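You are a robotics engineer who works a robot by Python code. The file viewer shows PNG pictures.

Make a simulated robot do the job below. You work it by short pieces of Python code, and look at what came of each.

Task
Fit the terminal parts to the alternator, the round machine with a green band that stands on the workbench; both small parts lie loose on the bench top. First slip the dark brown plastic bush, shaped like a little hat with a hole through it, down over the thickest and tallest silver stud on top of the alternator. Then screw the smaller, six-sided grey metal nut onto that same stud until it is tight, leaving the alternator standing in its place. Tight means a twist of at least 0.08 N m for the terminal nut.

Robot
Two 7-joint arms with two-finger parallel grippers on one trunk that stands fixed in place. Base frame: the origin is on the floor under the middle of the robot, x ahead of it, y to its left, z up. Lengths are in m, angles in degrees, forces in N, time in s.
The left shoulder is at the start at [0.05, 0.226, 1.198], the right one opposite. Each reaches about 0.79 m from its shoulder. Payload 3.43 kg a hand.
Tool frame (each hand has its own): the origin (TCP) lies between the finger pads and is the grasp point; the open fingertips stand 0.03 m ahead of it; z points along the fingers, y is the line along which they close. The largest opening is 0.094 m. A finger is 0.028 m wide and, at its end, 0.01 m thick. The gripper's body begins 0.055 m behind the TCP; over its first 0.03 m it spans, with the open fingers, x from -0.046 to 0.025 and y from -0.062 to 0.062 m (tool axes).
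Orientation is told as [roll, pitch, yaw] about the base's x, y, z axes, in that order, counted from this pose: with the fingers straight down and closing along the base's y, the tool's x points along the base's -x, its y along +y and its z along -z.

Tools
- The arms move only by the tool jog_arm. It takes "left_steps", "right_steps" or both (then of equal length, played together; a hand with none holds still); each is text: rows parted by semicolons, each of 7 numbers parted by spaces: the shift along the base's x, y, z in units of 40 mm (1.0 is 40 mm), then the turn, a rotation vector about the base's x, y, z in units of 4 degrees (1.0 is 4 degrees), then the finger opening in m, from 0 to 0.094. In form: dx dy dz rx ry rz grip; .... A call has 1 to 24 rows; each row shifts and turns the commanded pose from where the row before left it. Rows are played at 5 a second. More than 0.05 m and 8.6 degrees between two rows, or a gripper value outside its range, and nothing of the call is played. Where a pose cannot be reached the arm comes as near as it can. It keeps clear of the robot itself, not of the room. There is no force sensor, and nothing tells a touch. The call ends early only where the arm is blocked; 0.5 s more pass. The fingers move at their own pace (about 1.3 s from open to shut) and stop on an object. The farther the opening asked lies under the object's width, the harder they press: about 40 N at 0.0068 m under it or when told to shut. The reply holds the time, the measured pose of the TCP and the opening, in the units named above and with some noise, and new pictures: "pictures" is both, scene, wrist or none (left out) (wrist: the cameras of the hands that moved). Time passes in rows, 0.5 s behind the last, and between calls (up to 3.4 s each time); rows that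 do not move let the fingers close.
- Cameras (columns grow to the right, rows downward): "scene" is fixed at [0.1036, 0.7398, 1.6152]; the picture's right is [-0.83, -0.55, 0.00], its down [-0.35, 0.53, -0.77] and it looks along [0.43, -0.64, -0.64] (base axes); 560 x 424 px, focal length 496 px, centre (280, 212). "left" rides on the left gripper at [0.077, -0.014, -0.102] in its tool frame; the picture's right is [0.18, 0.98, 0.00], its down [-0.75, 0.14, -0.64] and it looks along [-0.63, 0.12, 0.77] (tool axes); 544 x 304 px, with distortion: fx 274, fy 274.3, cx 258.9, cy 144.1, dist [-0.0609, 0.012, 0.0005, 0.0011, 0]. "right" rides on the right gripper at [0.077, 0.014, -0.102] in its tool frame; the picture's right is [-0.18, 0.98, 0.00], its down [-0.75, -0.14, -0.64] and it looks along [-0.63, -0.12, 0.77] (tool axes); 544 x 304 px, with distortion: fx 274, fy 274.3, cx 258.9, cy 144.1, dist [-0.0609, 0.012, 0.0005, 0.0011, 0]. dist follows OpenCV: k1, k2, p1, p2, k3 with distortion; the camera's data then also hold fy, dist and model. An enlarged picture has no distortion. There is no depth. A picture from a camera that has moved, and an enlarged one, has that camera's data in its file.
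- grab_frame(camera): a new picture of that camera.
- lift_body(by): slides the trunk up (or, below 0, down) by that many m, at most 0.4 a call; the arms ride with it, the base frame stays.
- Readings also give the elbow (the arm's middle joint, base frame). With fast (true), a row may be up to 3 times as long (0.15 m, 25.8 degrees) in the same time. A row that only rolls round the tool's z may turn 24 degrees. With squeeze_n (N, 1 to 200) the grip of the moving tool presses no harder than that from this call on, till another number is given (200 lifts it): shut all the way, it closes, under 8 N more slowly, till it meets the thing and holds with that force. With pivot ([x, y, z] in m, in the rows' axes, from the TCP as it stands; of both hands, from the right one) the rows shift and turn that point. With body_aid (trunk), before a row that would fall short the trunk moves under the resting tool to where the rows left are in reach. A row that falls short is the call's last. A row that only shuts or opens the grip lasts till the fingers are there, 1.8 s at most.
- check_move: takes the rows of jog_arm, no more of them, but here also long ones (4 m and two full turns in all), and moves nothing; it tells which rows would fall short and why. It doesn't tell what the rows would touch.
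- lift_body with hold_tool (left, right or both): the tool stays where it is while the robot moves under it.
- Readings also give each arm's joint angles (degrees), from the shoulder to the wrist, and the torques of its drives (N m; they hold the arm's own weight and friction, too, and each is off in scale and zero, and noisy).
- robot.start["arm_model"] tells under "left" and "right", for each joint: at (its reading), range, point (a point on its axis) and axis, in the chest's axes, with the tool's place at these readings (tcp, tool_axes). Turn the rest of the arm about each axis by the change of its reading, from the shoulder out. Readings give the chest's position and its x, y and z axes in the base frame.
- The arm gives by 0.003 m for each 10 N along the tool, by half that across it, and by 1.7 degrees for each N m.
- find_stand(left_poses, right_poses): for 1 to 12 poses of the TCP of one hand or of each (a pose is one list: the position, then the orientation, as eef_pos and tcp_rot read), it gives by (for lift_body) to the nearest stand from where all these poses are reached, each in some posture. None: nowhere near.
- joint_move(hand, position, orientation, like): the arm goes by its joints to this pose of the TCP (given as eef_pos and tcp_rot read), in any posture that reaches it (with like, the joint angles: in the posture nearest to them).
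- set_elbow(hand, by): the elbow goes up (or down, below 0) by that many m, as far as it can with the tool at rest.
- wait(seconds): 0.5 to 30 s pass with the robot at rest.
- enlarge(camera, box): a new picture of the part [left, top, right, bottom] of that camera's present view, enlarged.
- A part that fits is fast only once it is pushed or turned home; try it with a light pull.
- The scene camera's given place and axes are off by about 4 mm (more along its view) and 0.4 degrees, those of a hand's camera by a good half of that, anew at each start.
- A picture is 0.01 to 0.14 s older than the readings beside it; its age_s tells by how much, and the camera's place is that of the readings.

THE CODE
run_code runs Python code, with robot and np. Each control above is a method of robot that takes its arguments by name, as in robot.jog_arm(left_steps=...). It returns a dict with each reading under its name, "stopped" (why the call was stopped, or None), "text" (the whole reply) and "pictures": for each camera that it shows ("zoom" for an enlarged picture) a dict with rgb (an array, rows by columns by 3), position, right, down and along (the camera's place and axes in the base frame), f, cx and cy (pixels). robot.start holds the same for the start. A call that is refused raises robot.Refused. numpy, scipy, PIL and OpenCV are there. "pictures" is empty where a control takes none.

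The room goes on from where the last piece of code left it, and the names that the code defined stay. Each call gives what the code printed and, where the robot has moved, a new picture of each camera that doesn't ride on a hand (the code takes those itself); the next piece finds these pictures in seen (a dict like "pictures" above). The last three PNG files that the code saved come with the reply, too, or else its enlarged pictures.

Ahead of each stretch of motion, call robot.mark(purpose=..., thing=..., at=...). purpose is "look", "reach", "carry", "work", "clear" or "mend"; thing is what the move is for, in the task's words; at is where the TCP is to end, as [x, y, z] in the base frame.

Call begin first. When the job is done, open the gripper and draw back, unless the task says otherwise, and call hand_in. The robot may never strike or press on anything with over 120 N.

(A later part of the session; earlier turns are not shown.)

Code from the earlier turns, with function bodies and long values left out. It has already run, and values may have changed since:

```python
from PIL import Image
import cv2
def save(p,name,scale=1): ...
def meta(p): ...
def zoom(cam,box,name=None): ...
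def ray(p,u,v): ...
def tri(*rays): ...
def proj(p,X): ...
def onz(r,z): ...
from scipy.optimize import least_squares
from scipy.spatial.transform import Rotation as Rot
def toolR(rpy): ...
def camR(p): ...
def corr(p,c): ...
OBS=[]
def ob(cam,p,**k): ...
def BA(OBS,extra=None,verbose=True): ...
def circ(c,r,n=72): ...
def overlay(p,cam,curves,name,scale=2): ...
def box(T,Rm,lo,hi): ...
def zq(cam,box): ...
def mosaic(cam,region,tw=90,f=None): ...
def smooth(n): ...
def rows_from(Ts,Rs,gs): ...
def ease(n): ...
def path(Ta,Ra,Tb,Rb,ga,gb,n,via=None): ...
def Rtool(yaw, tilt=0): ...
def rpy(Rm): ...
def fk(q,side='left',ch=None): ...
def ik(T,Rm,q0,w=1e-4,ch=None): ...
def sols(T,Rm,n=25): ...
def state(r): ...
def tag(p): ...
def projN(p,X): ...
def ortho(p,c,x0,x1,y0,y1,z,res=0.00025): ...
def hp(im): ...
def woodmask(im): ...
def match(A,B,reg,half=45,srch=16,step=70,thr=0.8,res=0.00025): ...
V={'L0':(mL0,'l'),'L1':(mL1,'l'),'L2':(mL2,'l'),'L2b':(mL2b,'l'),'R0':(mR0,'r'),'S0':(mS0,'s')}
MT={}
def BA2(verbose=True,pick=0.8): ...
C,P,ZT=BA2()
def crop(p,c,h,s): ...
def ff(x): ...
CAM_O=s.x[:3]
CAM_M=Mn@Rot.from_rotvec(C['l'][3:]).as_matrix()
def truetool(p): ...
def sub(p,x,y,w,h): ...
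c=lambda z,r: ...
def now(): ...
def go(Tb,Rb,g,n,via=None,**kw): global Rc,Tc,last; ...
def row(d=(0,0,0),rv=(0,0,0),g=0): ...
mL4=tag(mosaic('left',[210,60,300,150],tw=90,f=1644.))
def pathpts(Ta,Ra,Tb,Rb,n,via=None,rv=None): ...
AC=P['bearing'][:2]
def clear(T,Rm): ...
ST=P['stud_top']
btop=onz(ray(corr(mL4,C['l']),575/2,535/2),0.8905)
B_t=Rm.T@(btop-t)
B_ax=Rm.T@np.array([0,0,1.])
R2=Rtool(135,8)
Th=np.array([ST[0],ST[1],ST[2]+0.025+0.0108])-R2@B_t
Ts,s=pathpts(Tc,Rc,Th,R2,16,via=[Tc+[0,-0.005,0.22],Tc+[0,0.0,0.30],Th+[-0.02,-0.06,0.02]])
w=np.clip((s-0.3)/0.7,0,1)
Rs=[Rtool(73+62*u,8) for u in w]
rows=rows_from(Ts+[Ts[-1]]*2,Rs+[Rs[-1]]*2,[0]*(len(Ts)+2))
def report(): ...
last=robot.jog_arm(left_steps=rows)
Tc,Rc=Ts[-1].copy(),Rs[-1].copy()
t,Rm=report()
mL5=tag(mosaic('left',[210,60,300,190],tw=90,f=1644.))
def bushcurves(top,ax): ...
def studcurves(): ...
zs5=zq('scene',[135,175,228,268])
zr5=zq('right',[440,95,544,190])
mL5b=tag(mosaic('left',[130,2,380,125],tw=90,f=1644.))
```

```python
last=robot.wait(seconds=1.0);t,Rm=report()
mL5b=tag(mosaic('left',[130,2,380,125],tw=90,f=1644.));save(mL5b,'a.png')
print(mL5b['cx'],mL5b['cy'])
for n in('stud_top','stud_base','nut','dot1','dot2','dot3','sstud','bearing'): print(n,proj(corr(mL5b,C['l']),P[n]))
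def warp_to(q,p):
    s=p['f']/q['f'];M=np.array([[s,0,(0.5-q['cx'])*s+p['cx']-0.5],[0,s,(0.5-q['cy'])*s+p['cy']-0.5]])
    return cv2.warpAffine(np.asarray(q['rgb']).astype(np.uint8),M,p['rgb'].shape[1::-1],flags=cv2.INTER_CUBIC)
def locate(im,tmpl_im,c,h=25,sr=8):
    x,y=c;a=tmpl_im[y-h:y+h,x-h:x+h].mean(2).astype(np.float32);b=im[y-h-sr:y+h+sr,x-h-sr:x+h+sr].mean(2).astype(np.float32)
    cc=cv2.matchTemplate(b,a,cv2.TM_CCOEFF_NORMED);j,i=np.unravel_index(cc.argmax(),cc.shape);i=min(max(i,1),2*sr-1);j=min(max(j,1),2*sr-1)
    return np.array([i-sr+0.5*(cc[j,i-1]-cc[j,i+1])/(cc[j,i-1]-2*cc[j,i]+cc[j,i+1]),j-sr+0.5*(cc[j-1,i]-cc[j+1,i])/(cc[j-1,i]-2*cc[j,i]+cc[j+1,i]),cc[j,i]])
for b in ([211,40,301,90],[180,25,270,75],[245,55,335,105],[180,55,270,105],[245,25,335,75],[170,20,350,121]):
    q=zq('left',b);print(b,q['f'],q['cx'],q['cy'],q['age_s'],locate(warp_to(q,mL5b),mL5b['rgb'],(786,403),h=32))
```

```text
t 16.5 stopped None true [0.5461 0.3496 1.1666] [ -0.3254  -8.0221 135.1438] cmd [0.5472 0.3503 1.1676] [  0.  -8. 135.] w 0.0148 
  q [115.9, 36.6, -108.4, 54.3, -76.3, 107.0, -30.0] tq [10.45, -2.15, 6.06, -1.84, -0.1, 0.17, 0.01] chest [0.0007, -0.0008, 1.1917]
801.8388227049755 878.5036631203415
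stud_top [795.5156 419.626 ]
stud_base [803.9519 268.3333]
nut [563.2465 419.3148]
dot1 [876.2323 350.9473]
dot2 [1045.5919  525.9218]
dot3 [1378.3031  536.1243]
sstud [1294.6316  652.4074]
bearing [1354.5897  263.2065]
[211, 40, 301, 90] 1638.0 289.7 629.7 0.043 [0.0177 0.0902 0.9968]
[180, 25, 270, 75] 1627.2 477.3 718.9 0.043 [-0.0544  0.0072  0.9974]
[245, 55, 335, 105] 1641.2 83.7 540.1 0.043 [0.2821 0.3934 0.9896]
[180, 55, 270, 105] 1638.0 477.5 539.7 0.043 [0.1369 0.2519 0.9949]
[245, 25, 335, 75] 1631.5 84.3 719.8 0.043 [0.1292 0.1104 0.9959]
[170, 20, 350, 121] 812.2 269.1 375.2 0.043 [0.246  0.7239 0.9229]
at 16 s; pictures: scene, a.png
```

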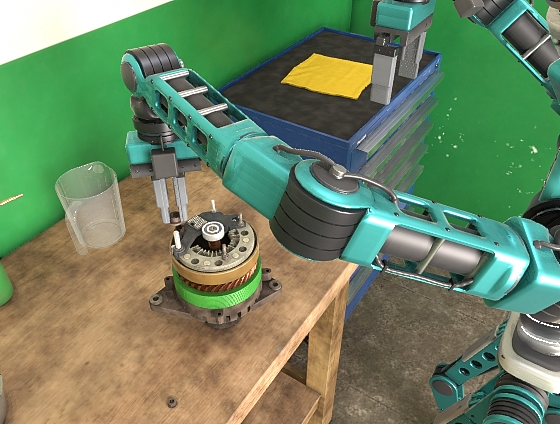

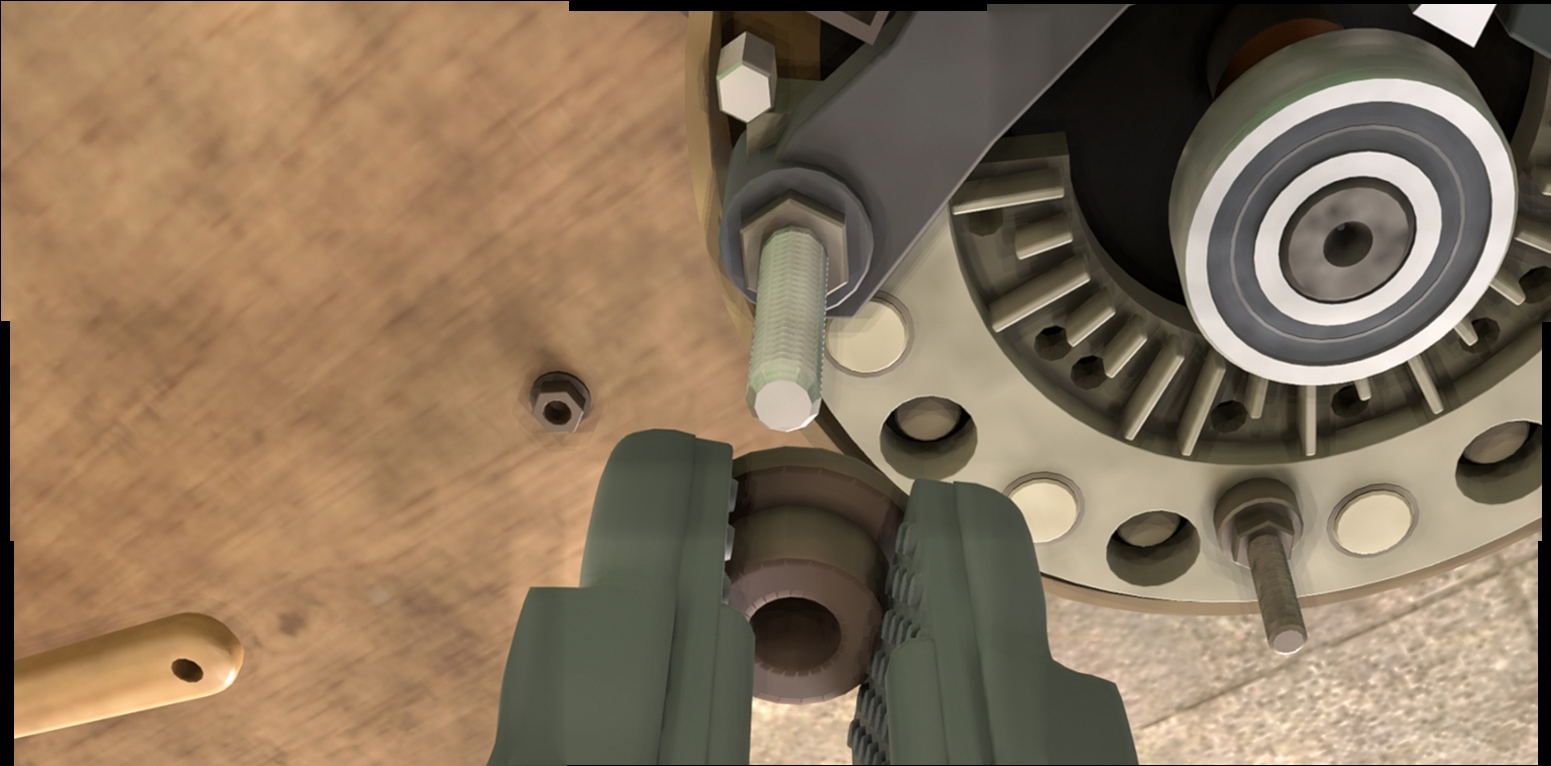

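```python
ob('l',mL5b,stud_top=(784,405),nut=(557,412),dot2=(1041,511),dot3=(1373,521),sstud=(1288,642),bearing=(1348,245),dot1=(869,333))
V['L5']=(mL5b,'l')
reg=(0.385,0.72,0.0,0.70,0.8797)
for a,b in [('L0','L5'),('S0','L5')]:
    print(a,b,end=' ');MT[a,b]=match(V[a],V[b],reg,srch=20)
Cold,Pold=C,P
C,P,ZT=BA2()
```

```text
L0 L5 27 shift mm [2.155  0.0772] sd [0.1235 0.2607] cc 0.9495510812158938
S0 L5 28 shift mm [2.075  0.0488] sd [0.0736 0.2036] cc 0.9578311890363693
('L0', 'L1') 39 [ 0.023  -0.0302] [0.1149 0.289 ]
('L0', 'L2') 1 [-0.2066 -0.0569] [0. 0.]
('L0', 'L2b') 11 [-0.0157 -0.0119] [0.0421 0.0542]
('L1', 'L2') 4 [ 0.0348 -0.0948] [0.0305 0.1297]
('L1', 'L2b') 3 [0.2248 0.44  ] [0.0274 0.3998]
('R0', 'L2b') 4 [-0.0412 -0.0529] [0.0284 0.0525]
('R0', 'L0') 32 [-0.0069  0.0019] [0.0654 0.0753]
('R0', 'L1') 5 [0.0895 0.0133] [0.0427 0.2249]
('S0', 'L0') 145 [-0.0101 -0.0019] [0.0368 0.0937]
('S0', 'L1') 10 [-0.0006  0.0128] [0.0397 0.0641]
('S0', 'R0') 2 [0.0304 0.051 ] [0.01   0.0585]
('L0', 'L5') 27 [ 0.0028 -0.0119] [0.0669 0.2599]
('S0', 'L5') 28 [-0.0054 -0.0343] [0.0539 0.1973]
nuis [[ 0.1527 -0.0433  0.0094  0.0162  0.0178  0.0128]
 [-0.0514  0.0079 -0.1594  0.001  -0.003  -0.0269]
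 [-0.1551 -0.0926  0.1187  0.0059 -0.0372  0.0052]
 [ 0.0535  0.2434  0.0023 -0.054   0.0075 -0.0001]
 [ 0.002   0.0368  0.0132 -0.0098 -0.0018  0.0056]
 [-0.0024 -0.0354 -0.0122  0.0101  0.0018 -0.005 ]]
s [ 4.7104 -0.9281 -4.0986] [-0.0581  0.1765  0.1389] sd [0.5919 0.7022 0.6943]
l [0.6602 0.9699 0.2647] [ 0.188  -0.0917 -0.118 ] sd [0.29   0.5292 0.6492]
r [-0.2125  0.7821  1.1606] [ 0.0956 -0.0247  0.2629] sd [0.5509 0.6812 0.7809]
table 0.8790962728276853 0.0007387884312030762
bearing [0.5183 0.2998 1.0874] [('r', [-0.4, 0.9]), ('s', [0.2, 0.4]), ('l', [0.5, 4.2])]
bush [0.4814 0.1773 0.8899] [('r', [0.8, 0.0]), ('l', [-0.4, -1.4]), ('s', [-1.1, 0.7]), ('l', [-2.5, -3.6]), ('l', [-0.6, 0.5])]
dot1 [0.5273 0.355  1.0651] [('r', [-1.8, 0.9]), ('s', [0.0, 0.1]), ('l', [0.3, 4.3])]
dot2 [0.4915 0.3496 1.065 ] [('s', [1.0, -0.1]), ('r', [-1.5, 0.9]), ('l', [1.2, -0.3]), ('l', [0.2, 3.6])]
dot3 [0.465  0.3121 1.0653] [('s', [0.2, 0.9]), ('r', [-0.2, 0.7]), ('l', [-0.3, 0.9]), ('l', [-3.4, -2.3]), ('l', [0.4, 5.4])]
dot4 [0.4722 0.2736 1.0656] [('s', [0.6, 0.1]), ('r', [0.4, 0.2]), ('l', [0.9, 0.9]), ('l', [-2.2, -1.0])]
ear [0.4346 0.2453 0.9545] [('l', [1.3, -0.1]), ('s', [0.4, 0.1]), ('r', [-0.3, -0.2]), ('l', [-2.1, -0.4])]
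lug [0.4515 0.2438 0.9785] [('l', [1.4, 0.2]), ('s', [1.0, 0.5]), ('r', [0.0, 1.1]), ('l', [-2.0, -0.5])]
lug2 [0.462  0.366  0.9789] [('r', [-0.1, 0.2]), ('l', [-0.5, 1.7]), ('s', [0.0, 0.5])]
nut [0.4686 0.4894 0.8858] [('s', [0.1, 0.6]), ('l', [0.8, 0.4]), ('r', [-0.4, 1.1]), ('l', [1.0, 3.0])]
spot [0.4912 0.1512 0.8787] [('r', [0.2, 1.2]), ('s', [0.5, 0.3])]
sstud [0.4752 0.325  1.0927] [('s', [-0.5, -0.5]), ('r', [0.6, -0.8]), ('l', [0.7, 3.2])]
st3 [0.5002 0.2499 1.0925] [('l', [-2.2, -0.8]), ('s', [0.3, 0.2])]
st4 [0.5592 0.2486 1.0928] [('l', [-2.0, -0.8]), ('s', [0.2, 0.2])]
stud_base [0.5449 0.3539 1.0741] [('s', [0.2, 0.2]), ('r', [-0.1, 1.0])]
stud_top [0.5449 0.3538 1.1067] [('s', [-0.5, 0.2]), ('r', [1.2, 0.6]), ('l', [1.3, 3.6])]
at 16 s; pictures: none, as the robot has not moved
```

```python
def BA3(nu_t=.00006,nu_r=.01,baserot=0,intr=0,verbose=1,pick=0.8):
    names=sorted({o[2] for o in OBS});idx={n:i for i,n in enumerate(names)}
    X0=np.array([P[n] if n in P else tri(*[ray(o[1],o[3],o[4]) for o in OBS if o[2]==n])[0] for n in names])
    sig={'s':np.array([.004,.004,.006]+[np.radians(.3)]*3),'l':np.array([.0015,.0015,.002]+[np.radians(.2)]*3),'r':np.array([.0015,.0015,.002]+[np.radians(.2)]*3)}
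    pics={}
    for o in OBS: pics[id(o[1])]=(o[0],o[1])
    G={}
    for k,M in MT.items():
        if M:
            pics[id(M[0][1])]=(M[0][0],M[0][1]);pics[id(M[0][4])]=(M[0][3],M[0][4])
            G[k]=(id(M[0][1]),id(M[0][4]),np.array([m[2] for m in M]),np.array([m[5] for m in M]))
    base={i:(k,np.array(p['position'],float),camR(p),p['f'],np.array([p['cx'],p['cy']])) for i,(k,p) in pics.items()}
    keys={i:(b[0],)+tuple(np.round(b[1],4)) for i,b in base.items()}
    uk=sorted({k for k in keys.values() if k[0]!='s'});ui={k:j for j,k in enumerate(uk)}
    nu=np.array([nu_t]*3+[np.radians(nu_r)]*3);nx=19+6
    def unpack(x): return {'s':x[:6],'l':x[6:12],'r':x[12:18]},x[18],x[19:22],dict(zip('slr',x[22:25])),x[nx:nx+6*len(uk)].reshape(-1,6),x[nx+6*len(uk):].reshape(-1,3)
    def mk(x):
        Cc,zt,br,df,N,X=unpack(x);cams={}
        for i,(k,o,M,ff,cc) in base.items():
            c=Cc[k]+(N[ui[keys[i]]] if k!='s' else 0)
            M2=M@cv2.Rodrigues(c[3:].copy())[0]
            if k=='l': M2=cv2.Rodrigues(br.copy())[0]@M2
            cams[i]=(o+M@c[:3],M2,ff*(1+df[k]),cc)
        return cams
    def f(x,rep=False):
        Cc,zt,br,df,N,X=unpack(x);res=[];cams=mk(x);rr={}
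        for cam,p,n,u,v in OBS:
            o,M,ff,cc=cams[id(p)];q=(X[idx[n]]-o)@M;e=cc+ff*q[:2]/q[2]-[u,v];res.append(e/pick);rr.setdefault(n,[]).append((cam,np.round(e,1).tolist()))
        def gr(i,uv):
            o,M,ff,cc=cams[i];w=np.c_[(uv-cc)/ff,np.ones(len(uv))]@M.T;return (o+w*((zt-o[2])/w[:,2])[:,None])[:,:2]
        for k,(ia,ib,ua,ub) in G.items():
            d=gr(ia,ua)-gr(ib,ub);res.append((d/[.00007,.0002]).ravel()/max(1,np.sqrt(len(d)/15)))
        for k in Cc: res.append(Cc[k]/sig[k])
        res.append((N/nu).ravel());res.append(br/(np.radians(baserot)+1e-7));res.append(np.array(list(df.values()))/(intr+1e-7))
        if rep:
            print('br',np.degrees(br),'df',df)
            for k,n in zip(uk,N): print(np.array(k[1:]),k[0],n[:3]*1000,np.degrees(n[3:]))
            if verbose>1:
                for n in names: print(n,X[idx[n]],rr[n])
        return np.concatenate(res)
    s=least_squares(f,np.r_[C['s'],C['l'],C['r'],ZT,np.zeros(6+6*len(uk)),X0.ravel()],x_scale=0.001,loss='soft_l1',f_scale=2)
    Cc,zt,br,df,N,X=unpack(s.x);Pp={n:X[idx[n]] for n in names}
    print('cost',s.cost,'table',zt,'stud',Pp['stud_top'])
    if verbose:
        f(s.x,True)
        for j,k in enumerate('slr'): print(k,Cc[k][:3]*1000,np.degrees(Cc[k][3:]))
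    return Cc,Pp,zt,br,df,dict(zip(uk,N))
for kw in (dict(),dict(baserot=.3),dict(intr=.01),dict(nu_t=.0005,nu_r=.1,verbose=2)):
    print(kw);out=BA3(**kw)
```

```text
{}
cost 172.64273039517832 table 0.8787196772699043 stud [0.545  0.3536 1.1065]
br [ 0.  0. -0.] df {'s': np.float64(-2.183103649836134e-12), 'l': np.float64(5.2135840300799005e-11), 'r': np.float64(-2.3778304803934814e-12)}
[0.1841 0.3006 1.3797] l [ 0.1527 -0.0322 -0.0021] [0.0159 0.0197 0.0088]
[0.4604 0.0661 1.0484] l [-0.0366  0.0191 -0.1675] [ 0.0005 -0.0052 -0.0096]
[0.4616 0.08   1.263 ] l [-0.2163 -0.1854  0.232 ] [ 0.0061 -0.0257  0.0003]
[0.6189 0.2956 1.2569] l [ 0.0508  0.3592 -0.0069] [-0.0463  0.0068  0.0001]
[0.2647 0.07   1.4135] r [-0.0067  0.0336  0.0206] [-0.0092 -0.0041  0.0048]
[0.2648 0.0702 1.4134] r [ 0.0059 -0.0329 -0.0199] [ 0.0095  0.004  -0.0042]
s [ 4.7257 -0.6352 -4.5126] [-0.0492  0.1923  0.1833]
l [0.7653 0.5535 0.066 ] [ 0.1639 -0.1188 -0.0834]
r [-0.4978  0.3938  0.803 ] [ 0.0771 -0.0521  0.3064]
{'baserot': 0.3}
cost 166.2357417821001 table 0.8792043841052296 stud [0.5449 0.3535 1.1068]
br [ 0.0175  0.0466 -0.2601] df {'s': np.float64(-9.632711273653438e-13), 'l': np.float64(3.373539445136496e-11), 'r': np.float64(-3.365866048641625e-12)}
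[0.1841 0.3006 1.3797] l [ 0.1083 -0.0044 -0.019 ] [0.0026 0.015  0.005 ]
[0.4604 0.0661 1.0484] l [-0.0005  0.0318 -0.1519] [-0.0007 -0.0008 -0.0082]
[0.4616 0.08   1.263 ] l [-0.3109 -0.3577  0.2663] [ 0.0121 -0.0335 -0.0018]
[0.6189 0.2956 1.2569] l [0.0351 0.1319 0.0035] [-0.0147  0.0062  0.0041]
[0.2647 0.07   1.4135] r [-0.009   0.0325  0.0238] [-0.009  -0.005   0.0047]
[0.2648 0.0702 1.4134] r [ 0.0084 -0.0319 -0.0232] [ 0.0093  0.0049 -0.004 ]
s [ 4.1369 -0.8948 -4.4452] [-0.0584  0.2343  0.2083]
l [ 1.0562  0.9028 -0.0077] [ 0.1497  0.0118 -0.2559]
r [-0.3777  0.357   0.6528] [ 0.0872 -0.0589  0.3515]
{'intr': 0.01}
cost 165.46963926021306 table 0.8777085490104632 stud [0.5451 0.3533 1.1051]
br [ 0.  0. -0.] df {'s': np.float64(-0.0007707491377748582), 'l': np.float64(0.0025914785824049567), 'r': np.float64(-0.00011287669058516563)}
[0.1841 0.3006 1.3797] l [ 0.1167 -0.0254 -0.0222] [0.01   0.0111 0.0116]
[0.4604 0.0661 1.0484] l [-0.0277  0.0356 -0.0877] [-0.0018 -0.0028 -0.0124]
[0.4616 0.08   1.263 ] l [-0.2521 -0.2524  0.2184] [ 0.0078 -0.0161 -0.004 ]
[0.6189 0.2956 1.2569] l [ 0.0595  0.1725 -0.0123] [-0.0196  0.0054  0.0045]
[0.2647 0.07   1.4135] r [-0.0121  0.0298  0.0256] [-0.0087 -0.0059  0.0043]
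[0.2648 0.0702 1.4134] r [ 0.0121 -0.031  -0.0239] [ 0.009   0.0056 -0.0036]
s [ 3.599   0.651  -1.9095] [-0.0362  0.2738  0.2329]
l [ 1.1112 -0.3254  0.3297] [ 0.1609 -0.1713 -0.0272]
r [-0.0029 -0.7242  2.0548] [ 0.0884 -0.1112  0.3668]
{'nu_t': 0.0005, 'nu_r': 0.1, 'verbose': 2}
cost 109.22485168562753 table 0.8793368882632802 stud [0.5445 0.3539 1.1065]
br [-0.  0.  0.] df {'s': np.float64(-1.1517851217446847e-12), 'l': np.float64(3.546166953596095e-12), 'r': np.float64(6.357471258685955e-13)}
[0.1841 0.3006 1.3797] l [ 0.3756  0.0139 -0.11  ] [ 0.083  -0.0338 -0.021 ]
[0.4604 0.0661 1.0484] l [ 0.1431  0.2698 -0.4135] [ 0.0053 -0.0052 -0.0424]
[0.4616 0.08   1.263 ] l [-0.7548 -0.6811  0.6407] [-0.0173  0.0391  0.0511]
[0.6189 0.2956 1.2569] l [ 0.1713  0.4078 -0.0054] [-0.0329 -0.0075 -0.016 ]
[0.2647 0.07   1.4135] r [0.0222 0.0027 0.2033] [-0.0118  0.0032  0.0226]
[0.2648 0.0702 1.4134] r [-0.0508  0.0259 -0.1115] [0.0255 0.0035 0.0268]
bearing [0.518  0.2999 1.0872] [('r', [-0.2, 0.3]), ('s', [0.3, 0.2]), ('l', [-0.1, 0.1])]
bush [0.4812 0.1776 0.8901] [('r', [0.9, -0.9]), ('l', [-1.5, -0.7]), ('s', [-1.0, 0.6]), ('l', [-0.7, -3.5]), ('l', [-0.0, 0.9])]
dot1 [0.5269 0.3551 1.0649] [('r', [-1.5, 0.1]), ('s', [0.0, -0.0]), ('l', [-0.4, 0.6])]
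dot2 [0.4912 0.3497 1.0649] [('s', [1.0, -0.3]), ('r', [-1.2, 0.5]), ('l', [0.7, -0.2]), ('l', [-0.4, 0.2])]
dot3 [0.4649 0.3121 1.0651] [('s', [0.2, 0.7]), ('r', [-0.3, 0.5]), ('l', [-1.1, 1.1]), ('l', [-0.0, -0.3]), ('l', [-0.2, 0.4])]
dot4 [0.4722 0.2736 1.065 ] [('s', [0.2, 0.3]), ('r', [-0.2, 0.1]), ('l', [0.2, 0.9]), ('l', [0.1, -0.1])]
ear [0.4346 0.2454 0.9544] [('l', [-0.0, 0.5]), ('s', [0.1, 0.1]), ('r', [-0.3, -0.5]), ('l', [-0.0, 0.0])]
lug [0.4515 0.2438 0.9783] [('l', [0.0, 0.8]), ('s', [0.6, 0.6]), ('r', [-0.1, 0.8]), ('l', [0.1, -0.0])]
lug2 [0.4618 0.366  0.9788] [('r', [-0.0, -0.4]), ('l', [-1.0, 2.0]), ('s', [-0.1, 0.5])]
nut [0.4682 0.4892 0.886 ] [('s', [0.0, 0.4]), ('l', [-0.4, 0.9]), ('r', [-0.0, 0.1]), ('l', [0.4, 0.1])]
spot [0.4911 0.1514 0.8789] [('r', [0.1, 0.5]), ('s', [0.3, 0.2])]
sstud [0.4748 0.3251 1.0926] [('s', [-0.3, -0.7]), ('r', [0.9, -1.2]), ('l', [0.1, -0.3])]
st3 [0.5003 0.2498 1.092 ] [('l', [-0.1, 0.0]), ('s', [0.2, 0.1])]
st4 [0.5592 0.2485 1.0922] [('l', [-0.1, 0.1]), ('s', [0.4, 0.3])]
stud_base [0.5446 0.354  1.0739] [('s', [0.1, 0.1]), ('r', [0.0, 0.2])]
stud_top [0.5445 0.3539 1.1065] [('s', [-0.6, 0.1]), ('r', [1.4, -0.2]), ('l', [0.6, -0.5])]
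s [ 5.1286 -0.2525 -3.0813] [-0.0339  0.1478  0.1124]
l [0.546  0.8321 0.6914] [ 0.1361 -0.0309 -0.1207]
r [-0.2577  0.2584  1.5133] [0.0544 0.0268 0.2249]
at 16 s; pictures: none, as the robot has not moved
```

```python
Bcam=CAM_M.T@(B_t-CAM_O);Bax_cam=CAM_M.T@B_ax
C,P,ZT,_,_,NU=out;ST=P['stud_top']
def nuis(p): return NU.get(('l',)+tuple(np.round(p['position'],4)),np.zeros(6))
def ovl(q,curves,name=None,scale=2):
    im=cv2.resize(np.asarray(q['rgb']).astype(np.uint8),None,fx=scale,fy=scale,interpolation=cv2.INTER_CUBIC)
    cols=[(255,0,0),(0,0,255),(255,0,255),(0,255,255),(255,255,0),(0,255,0)]
    for i,cv in enumerate(curves):
        pts=projN(q,cv)*scale-0.5
        cv2.polylines(im,[np.round(pts*16).astype(np.int32)],False,cols[i%6],1,cv2.LINE_AA,4)
    if name: Image.fromarray(im).save(name)
    return im
q5=corr(mL5b,C['l']+nuis(mL5b));Bw=q5['position']+camR(q5)@Bcam;Bax=camR(q5)@Bax_cam
print(Bw,Bax,ST,Bw-ST)
zs5=zq('scene',[140,203,210,256]);zr5=zq('right',[454,100,544,151])
cur=bushcurves(Bw,Bax)+studcurves()
ovl(sub(corr(zs5,C['s']),180,20,220,380),cur,'a.png',4)
ovl(sub(corr(zr5,C['r']),120,30,340,270),cur,'b.png',4)
ovl(sub(q5,690,180,250,550),cur,'c.png',3);
```

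```text
[0.5416 0.3533 1.1414] [-0.0004 -0.0052  1.    ] [0.5445 0.3539 1.1065] [-0.0029 -0.0006  0.0348]
at 16 s; pictures: a.png, b.png, c.png
```

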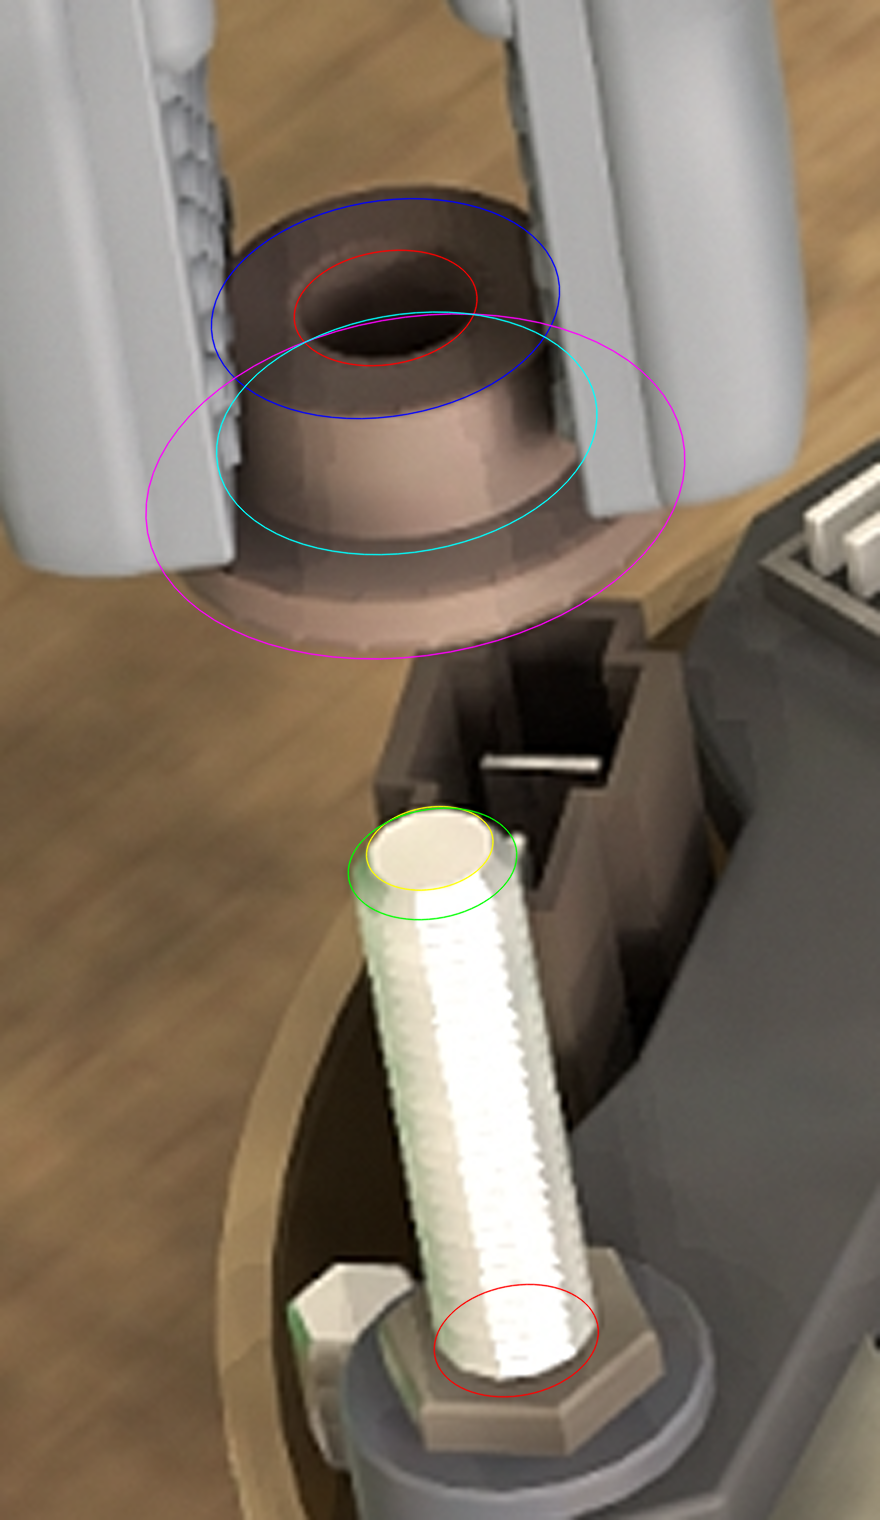

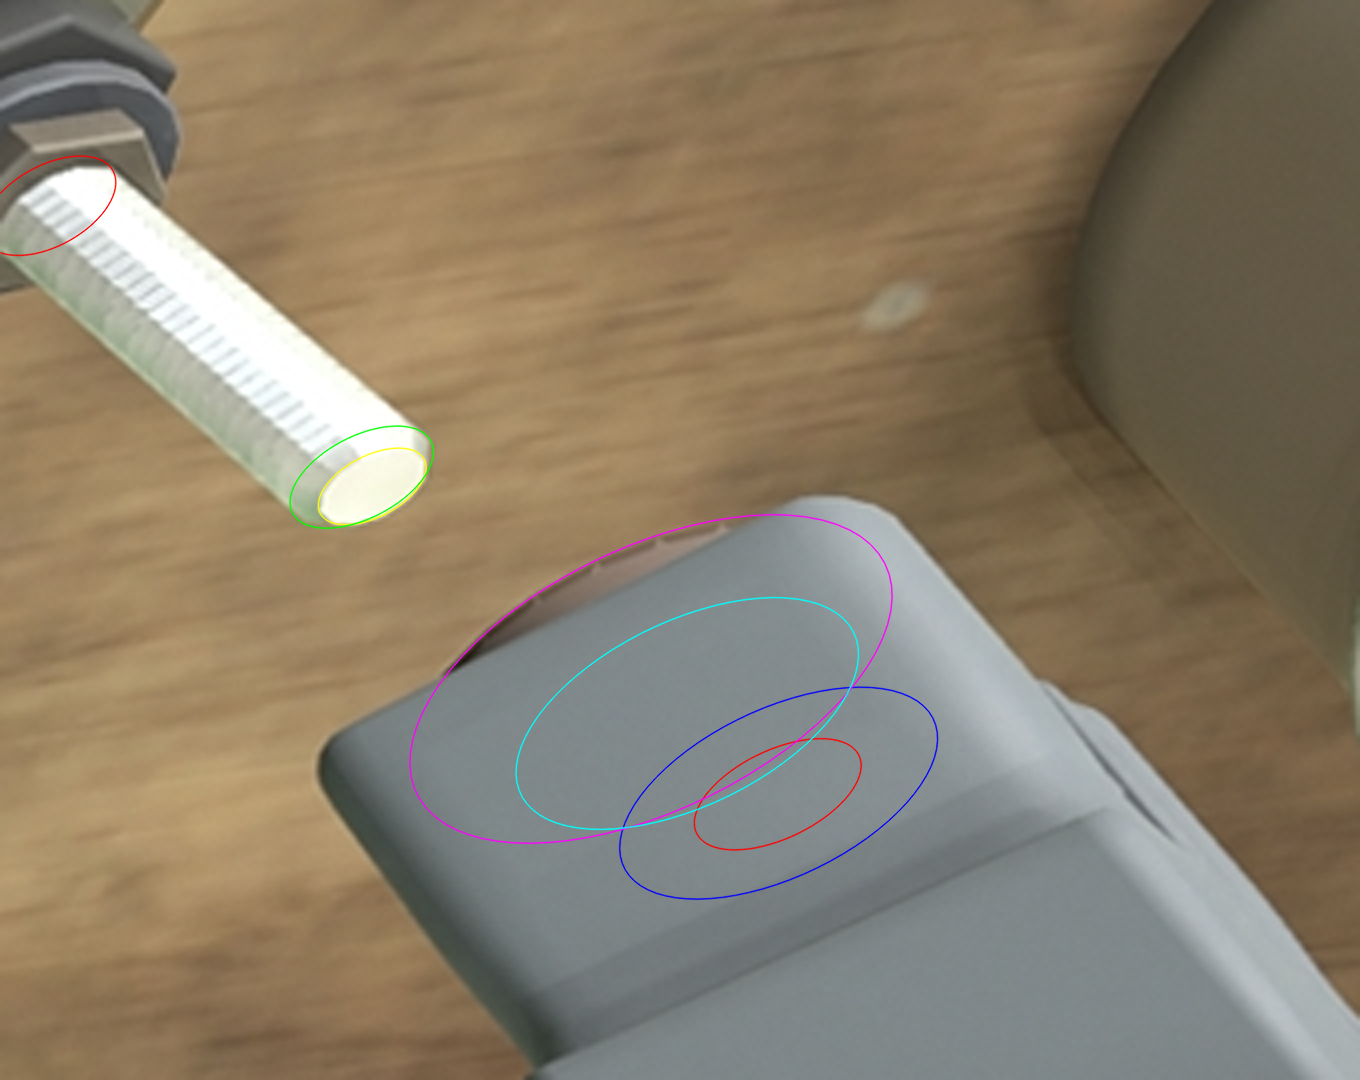

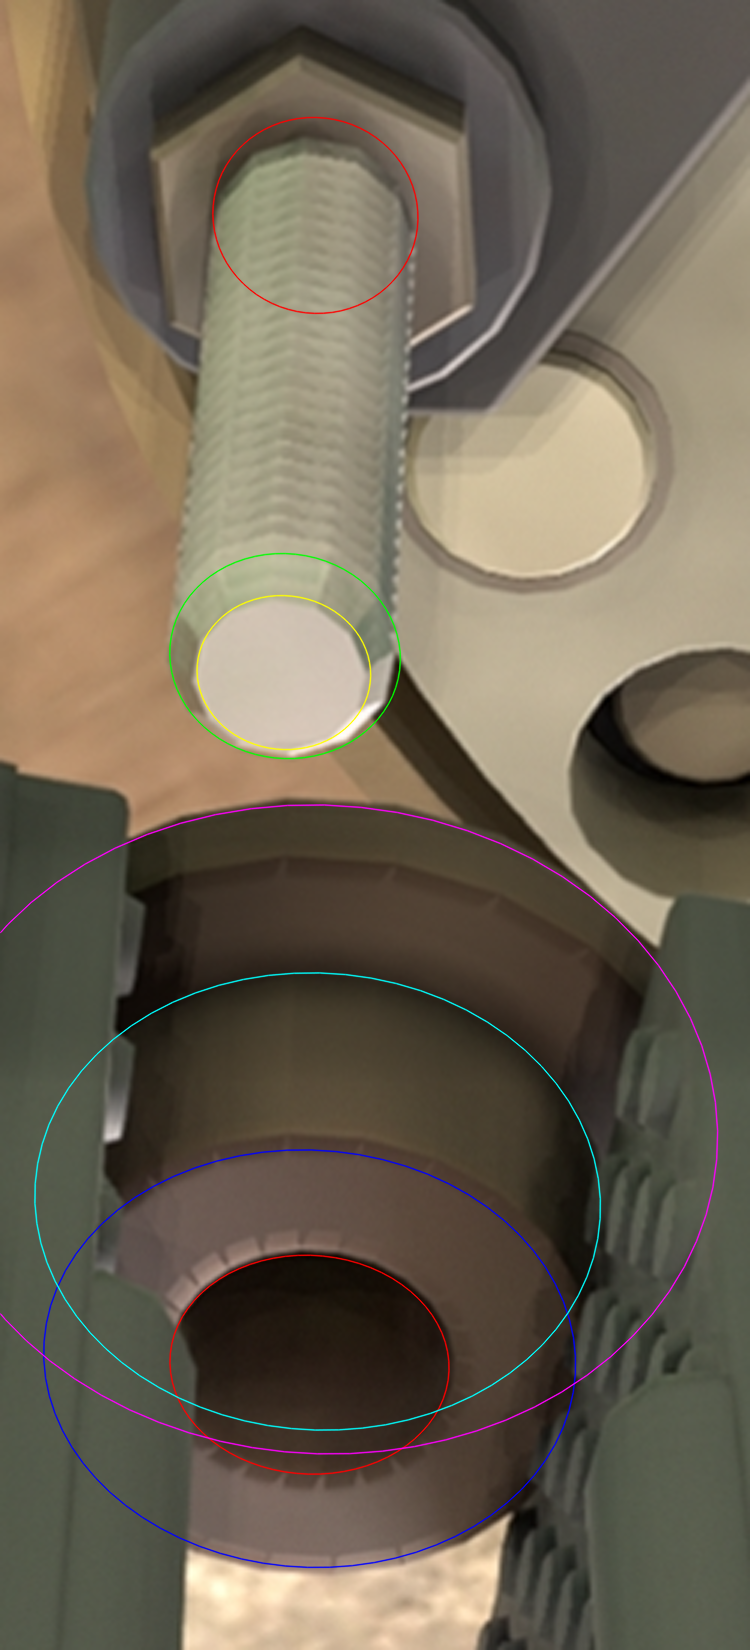

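```python
def go(Tb,Rb,g,n,via=None,settle=2,**kw):
    global Tc,Rc,last
    rows=path(Tc,Rc,Tb,Rb,g,g,n,via=via)+('; '+row(g=g))*settle
    last=robot.jog_arm(left_steps=rows,**kw)
    Tc,Rc=np.array(Tb,float),Rb.copy()
    return report()
cl=C['l']+nuis(mL5b)
d=np.array([0.0029,0.0006,-0.022])
go(Tc+d,Rc,0,4,via=[Tc+[0.0029,0.0006,-0.008]])
def look(cur_fn,Xcam,Acam):
    m=tag(mosaic('left',[215,20,305,135],tw=90,f=1644.));q=corr(m,cl);Xw=q['position']+camR(q)@Xcam;ax=camR(q)@Acam
    print('part',Xw,ax,'minus stud top mm',(Xw-ST)*1000)
    cur=cur_fn(Xw,ax)+studcurves()
    zs=zq('scene',[140,210,210,263]);zr=zq('right',[454,100,544,151])
    ovl(sub(corr(zs,C['s']),170,20,220,330),cur,'a.png',4)
    ovl(sub(corr(zr,C['r']),100,20,300,230),cur,'b.png',4)
    ovl(q,cur,'c.png',2);return m,zs,zr,Xw
m6,zs6,zr6,Xw=look(bushcurves,Bcam,Bax_cam)
```

```text
t 17.7 stopped None true [0.547  0.3516 1.1436] [ -0.3212  -8.0464 135.1898] cmd [0.5501 0.3509 1.1456] [  0.  -8. 135.] w 0.0148 
  q [113.8, 37.4, -108.5, 55.7, -76.8, 104.5, -29.3] tq [10.82, -1.7, 6.38, -1.73, -0.06, 0.23, 0.02] chest [0.0007, -0.0008, 1.1917]
part [0.5441 0.3546 1.12  ] [-0.0016 -0.0063  1.    ] minus stud top mm [-0.4644  0.694  13.4048]
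at 18 s; pictures: scene, a.png, b.png, c.png
```

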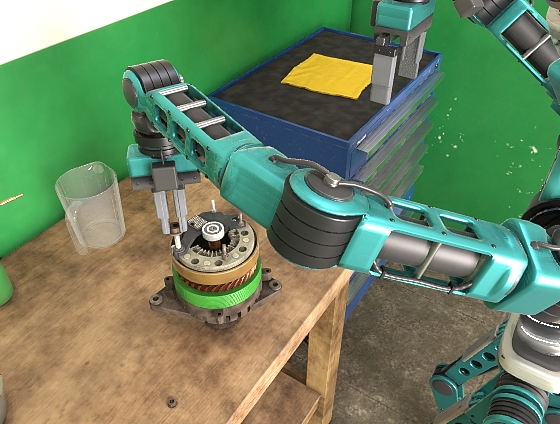

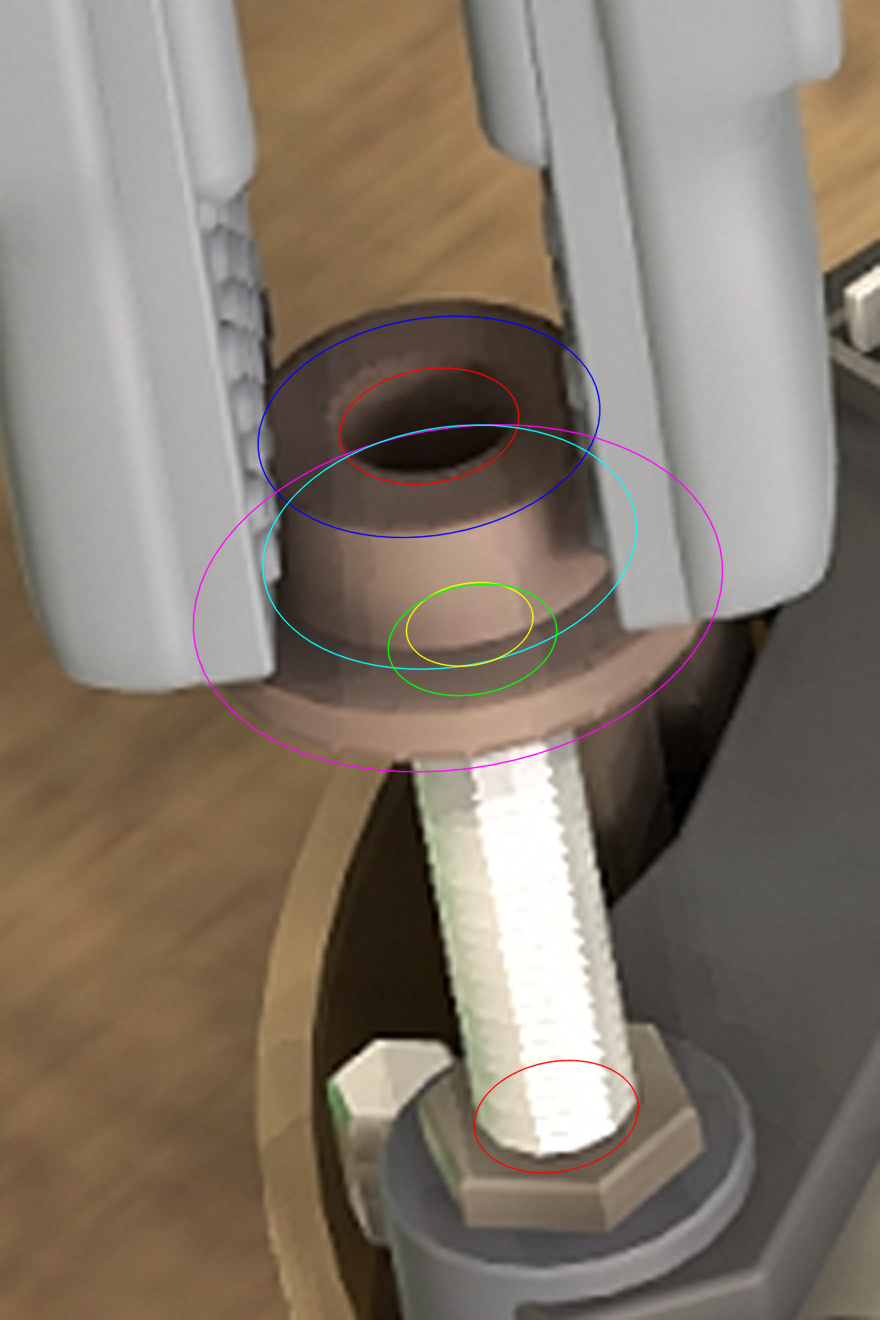

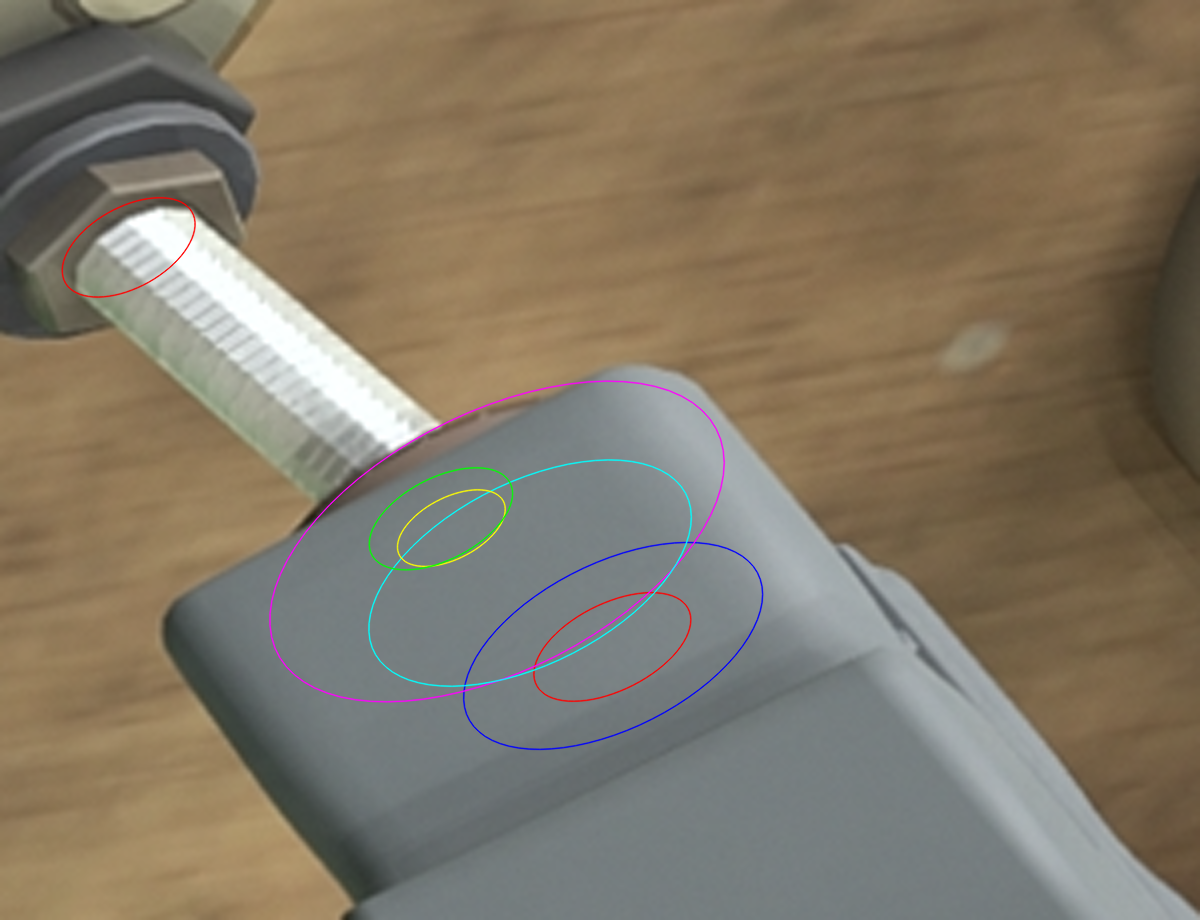

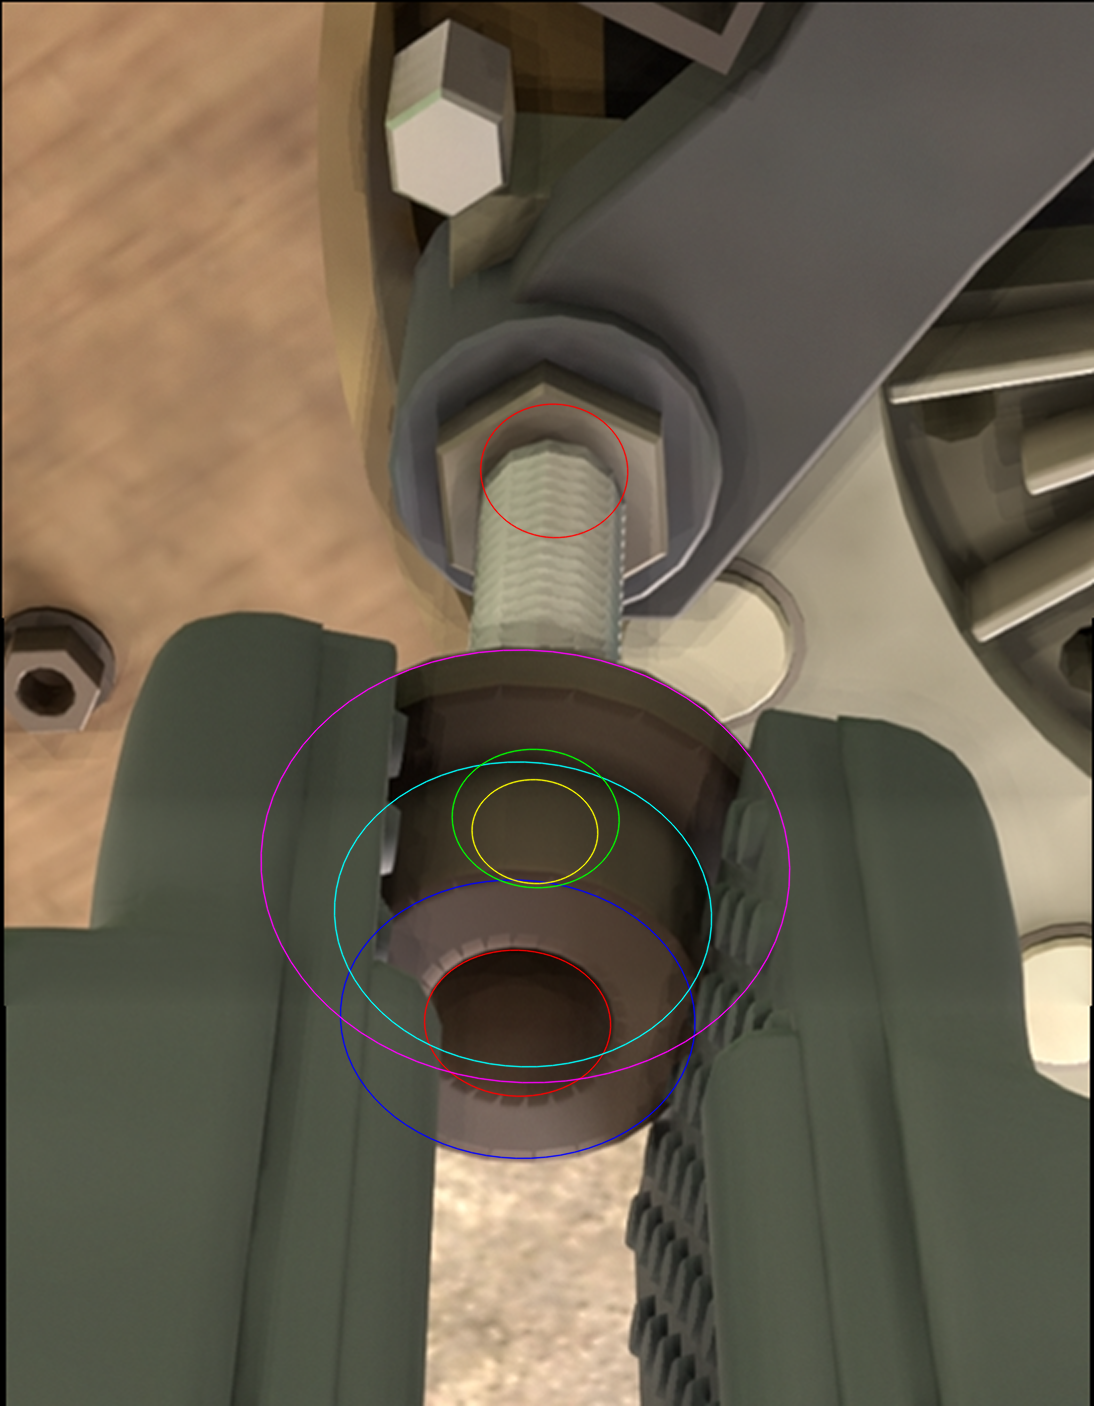

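```python
go(Tc+[-0.0002,0,-0.009],Rc,0,4,settle=0)
m7,zs7,zr7,Xw=look(bushcurves,Bcam,Bax_cam)
```

```text
t 18.8 stopped None true [0.5472 0.3503 1.1343] [ -0.2787  -8.0831 135.14  ] cmd [0.5499 0.3509 1.1366] [  0.  -8. 135.] w 0.0148 
  q [113.2, 38.1, -108.5, 57.1, -77.0, 103.6, -28.6] tq [10.25, -1.85, 6.49, -1.94, 0.0, 0.19, 0.0] chest [0.0007, -0.0007, 1.1917]
part [0.5442 0.3533 1.1106] [-0.0006 -0.0062  1.    ] minus stud top mm [-0.3325 -0.5549  4.0759]
at 19 s; pictures: scene, a.png, b.png, c.png
```

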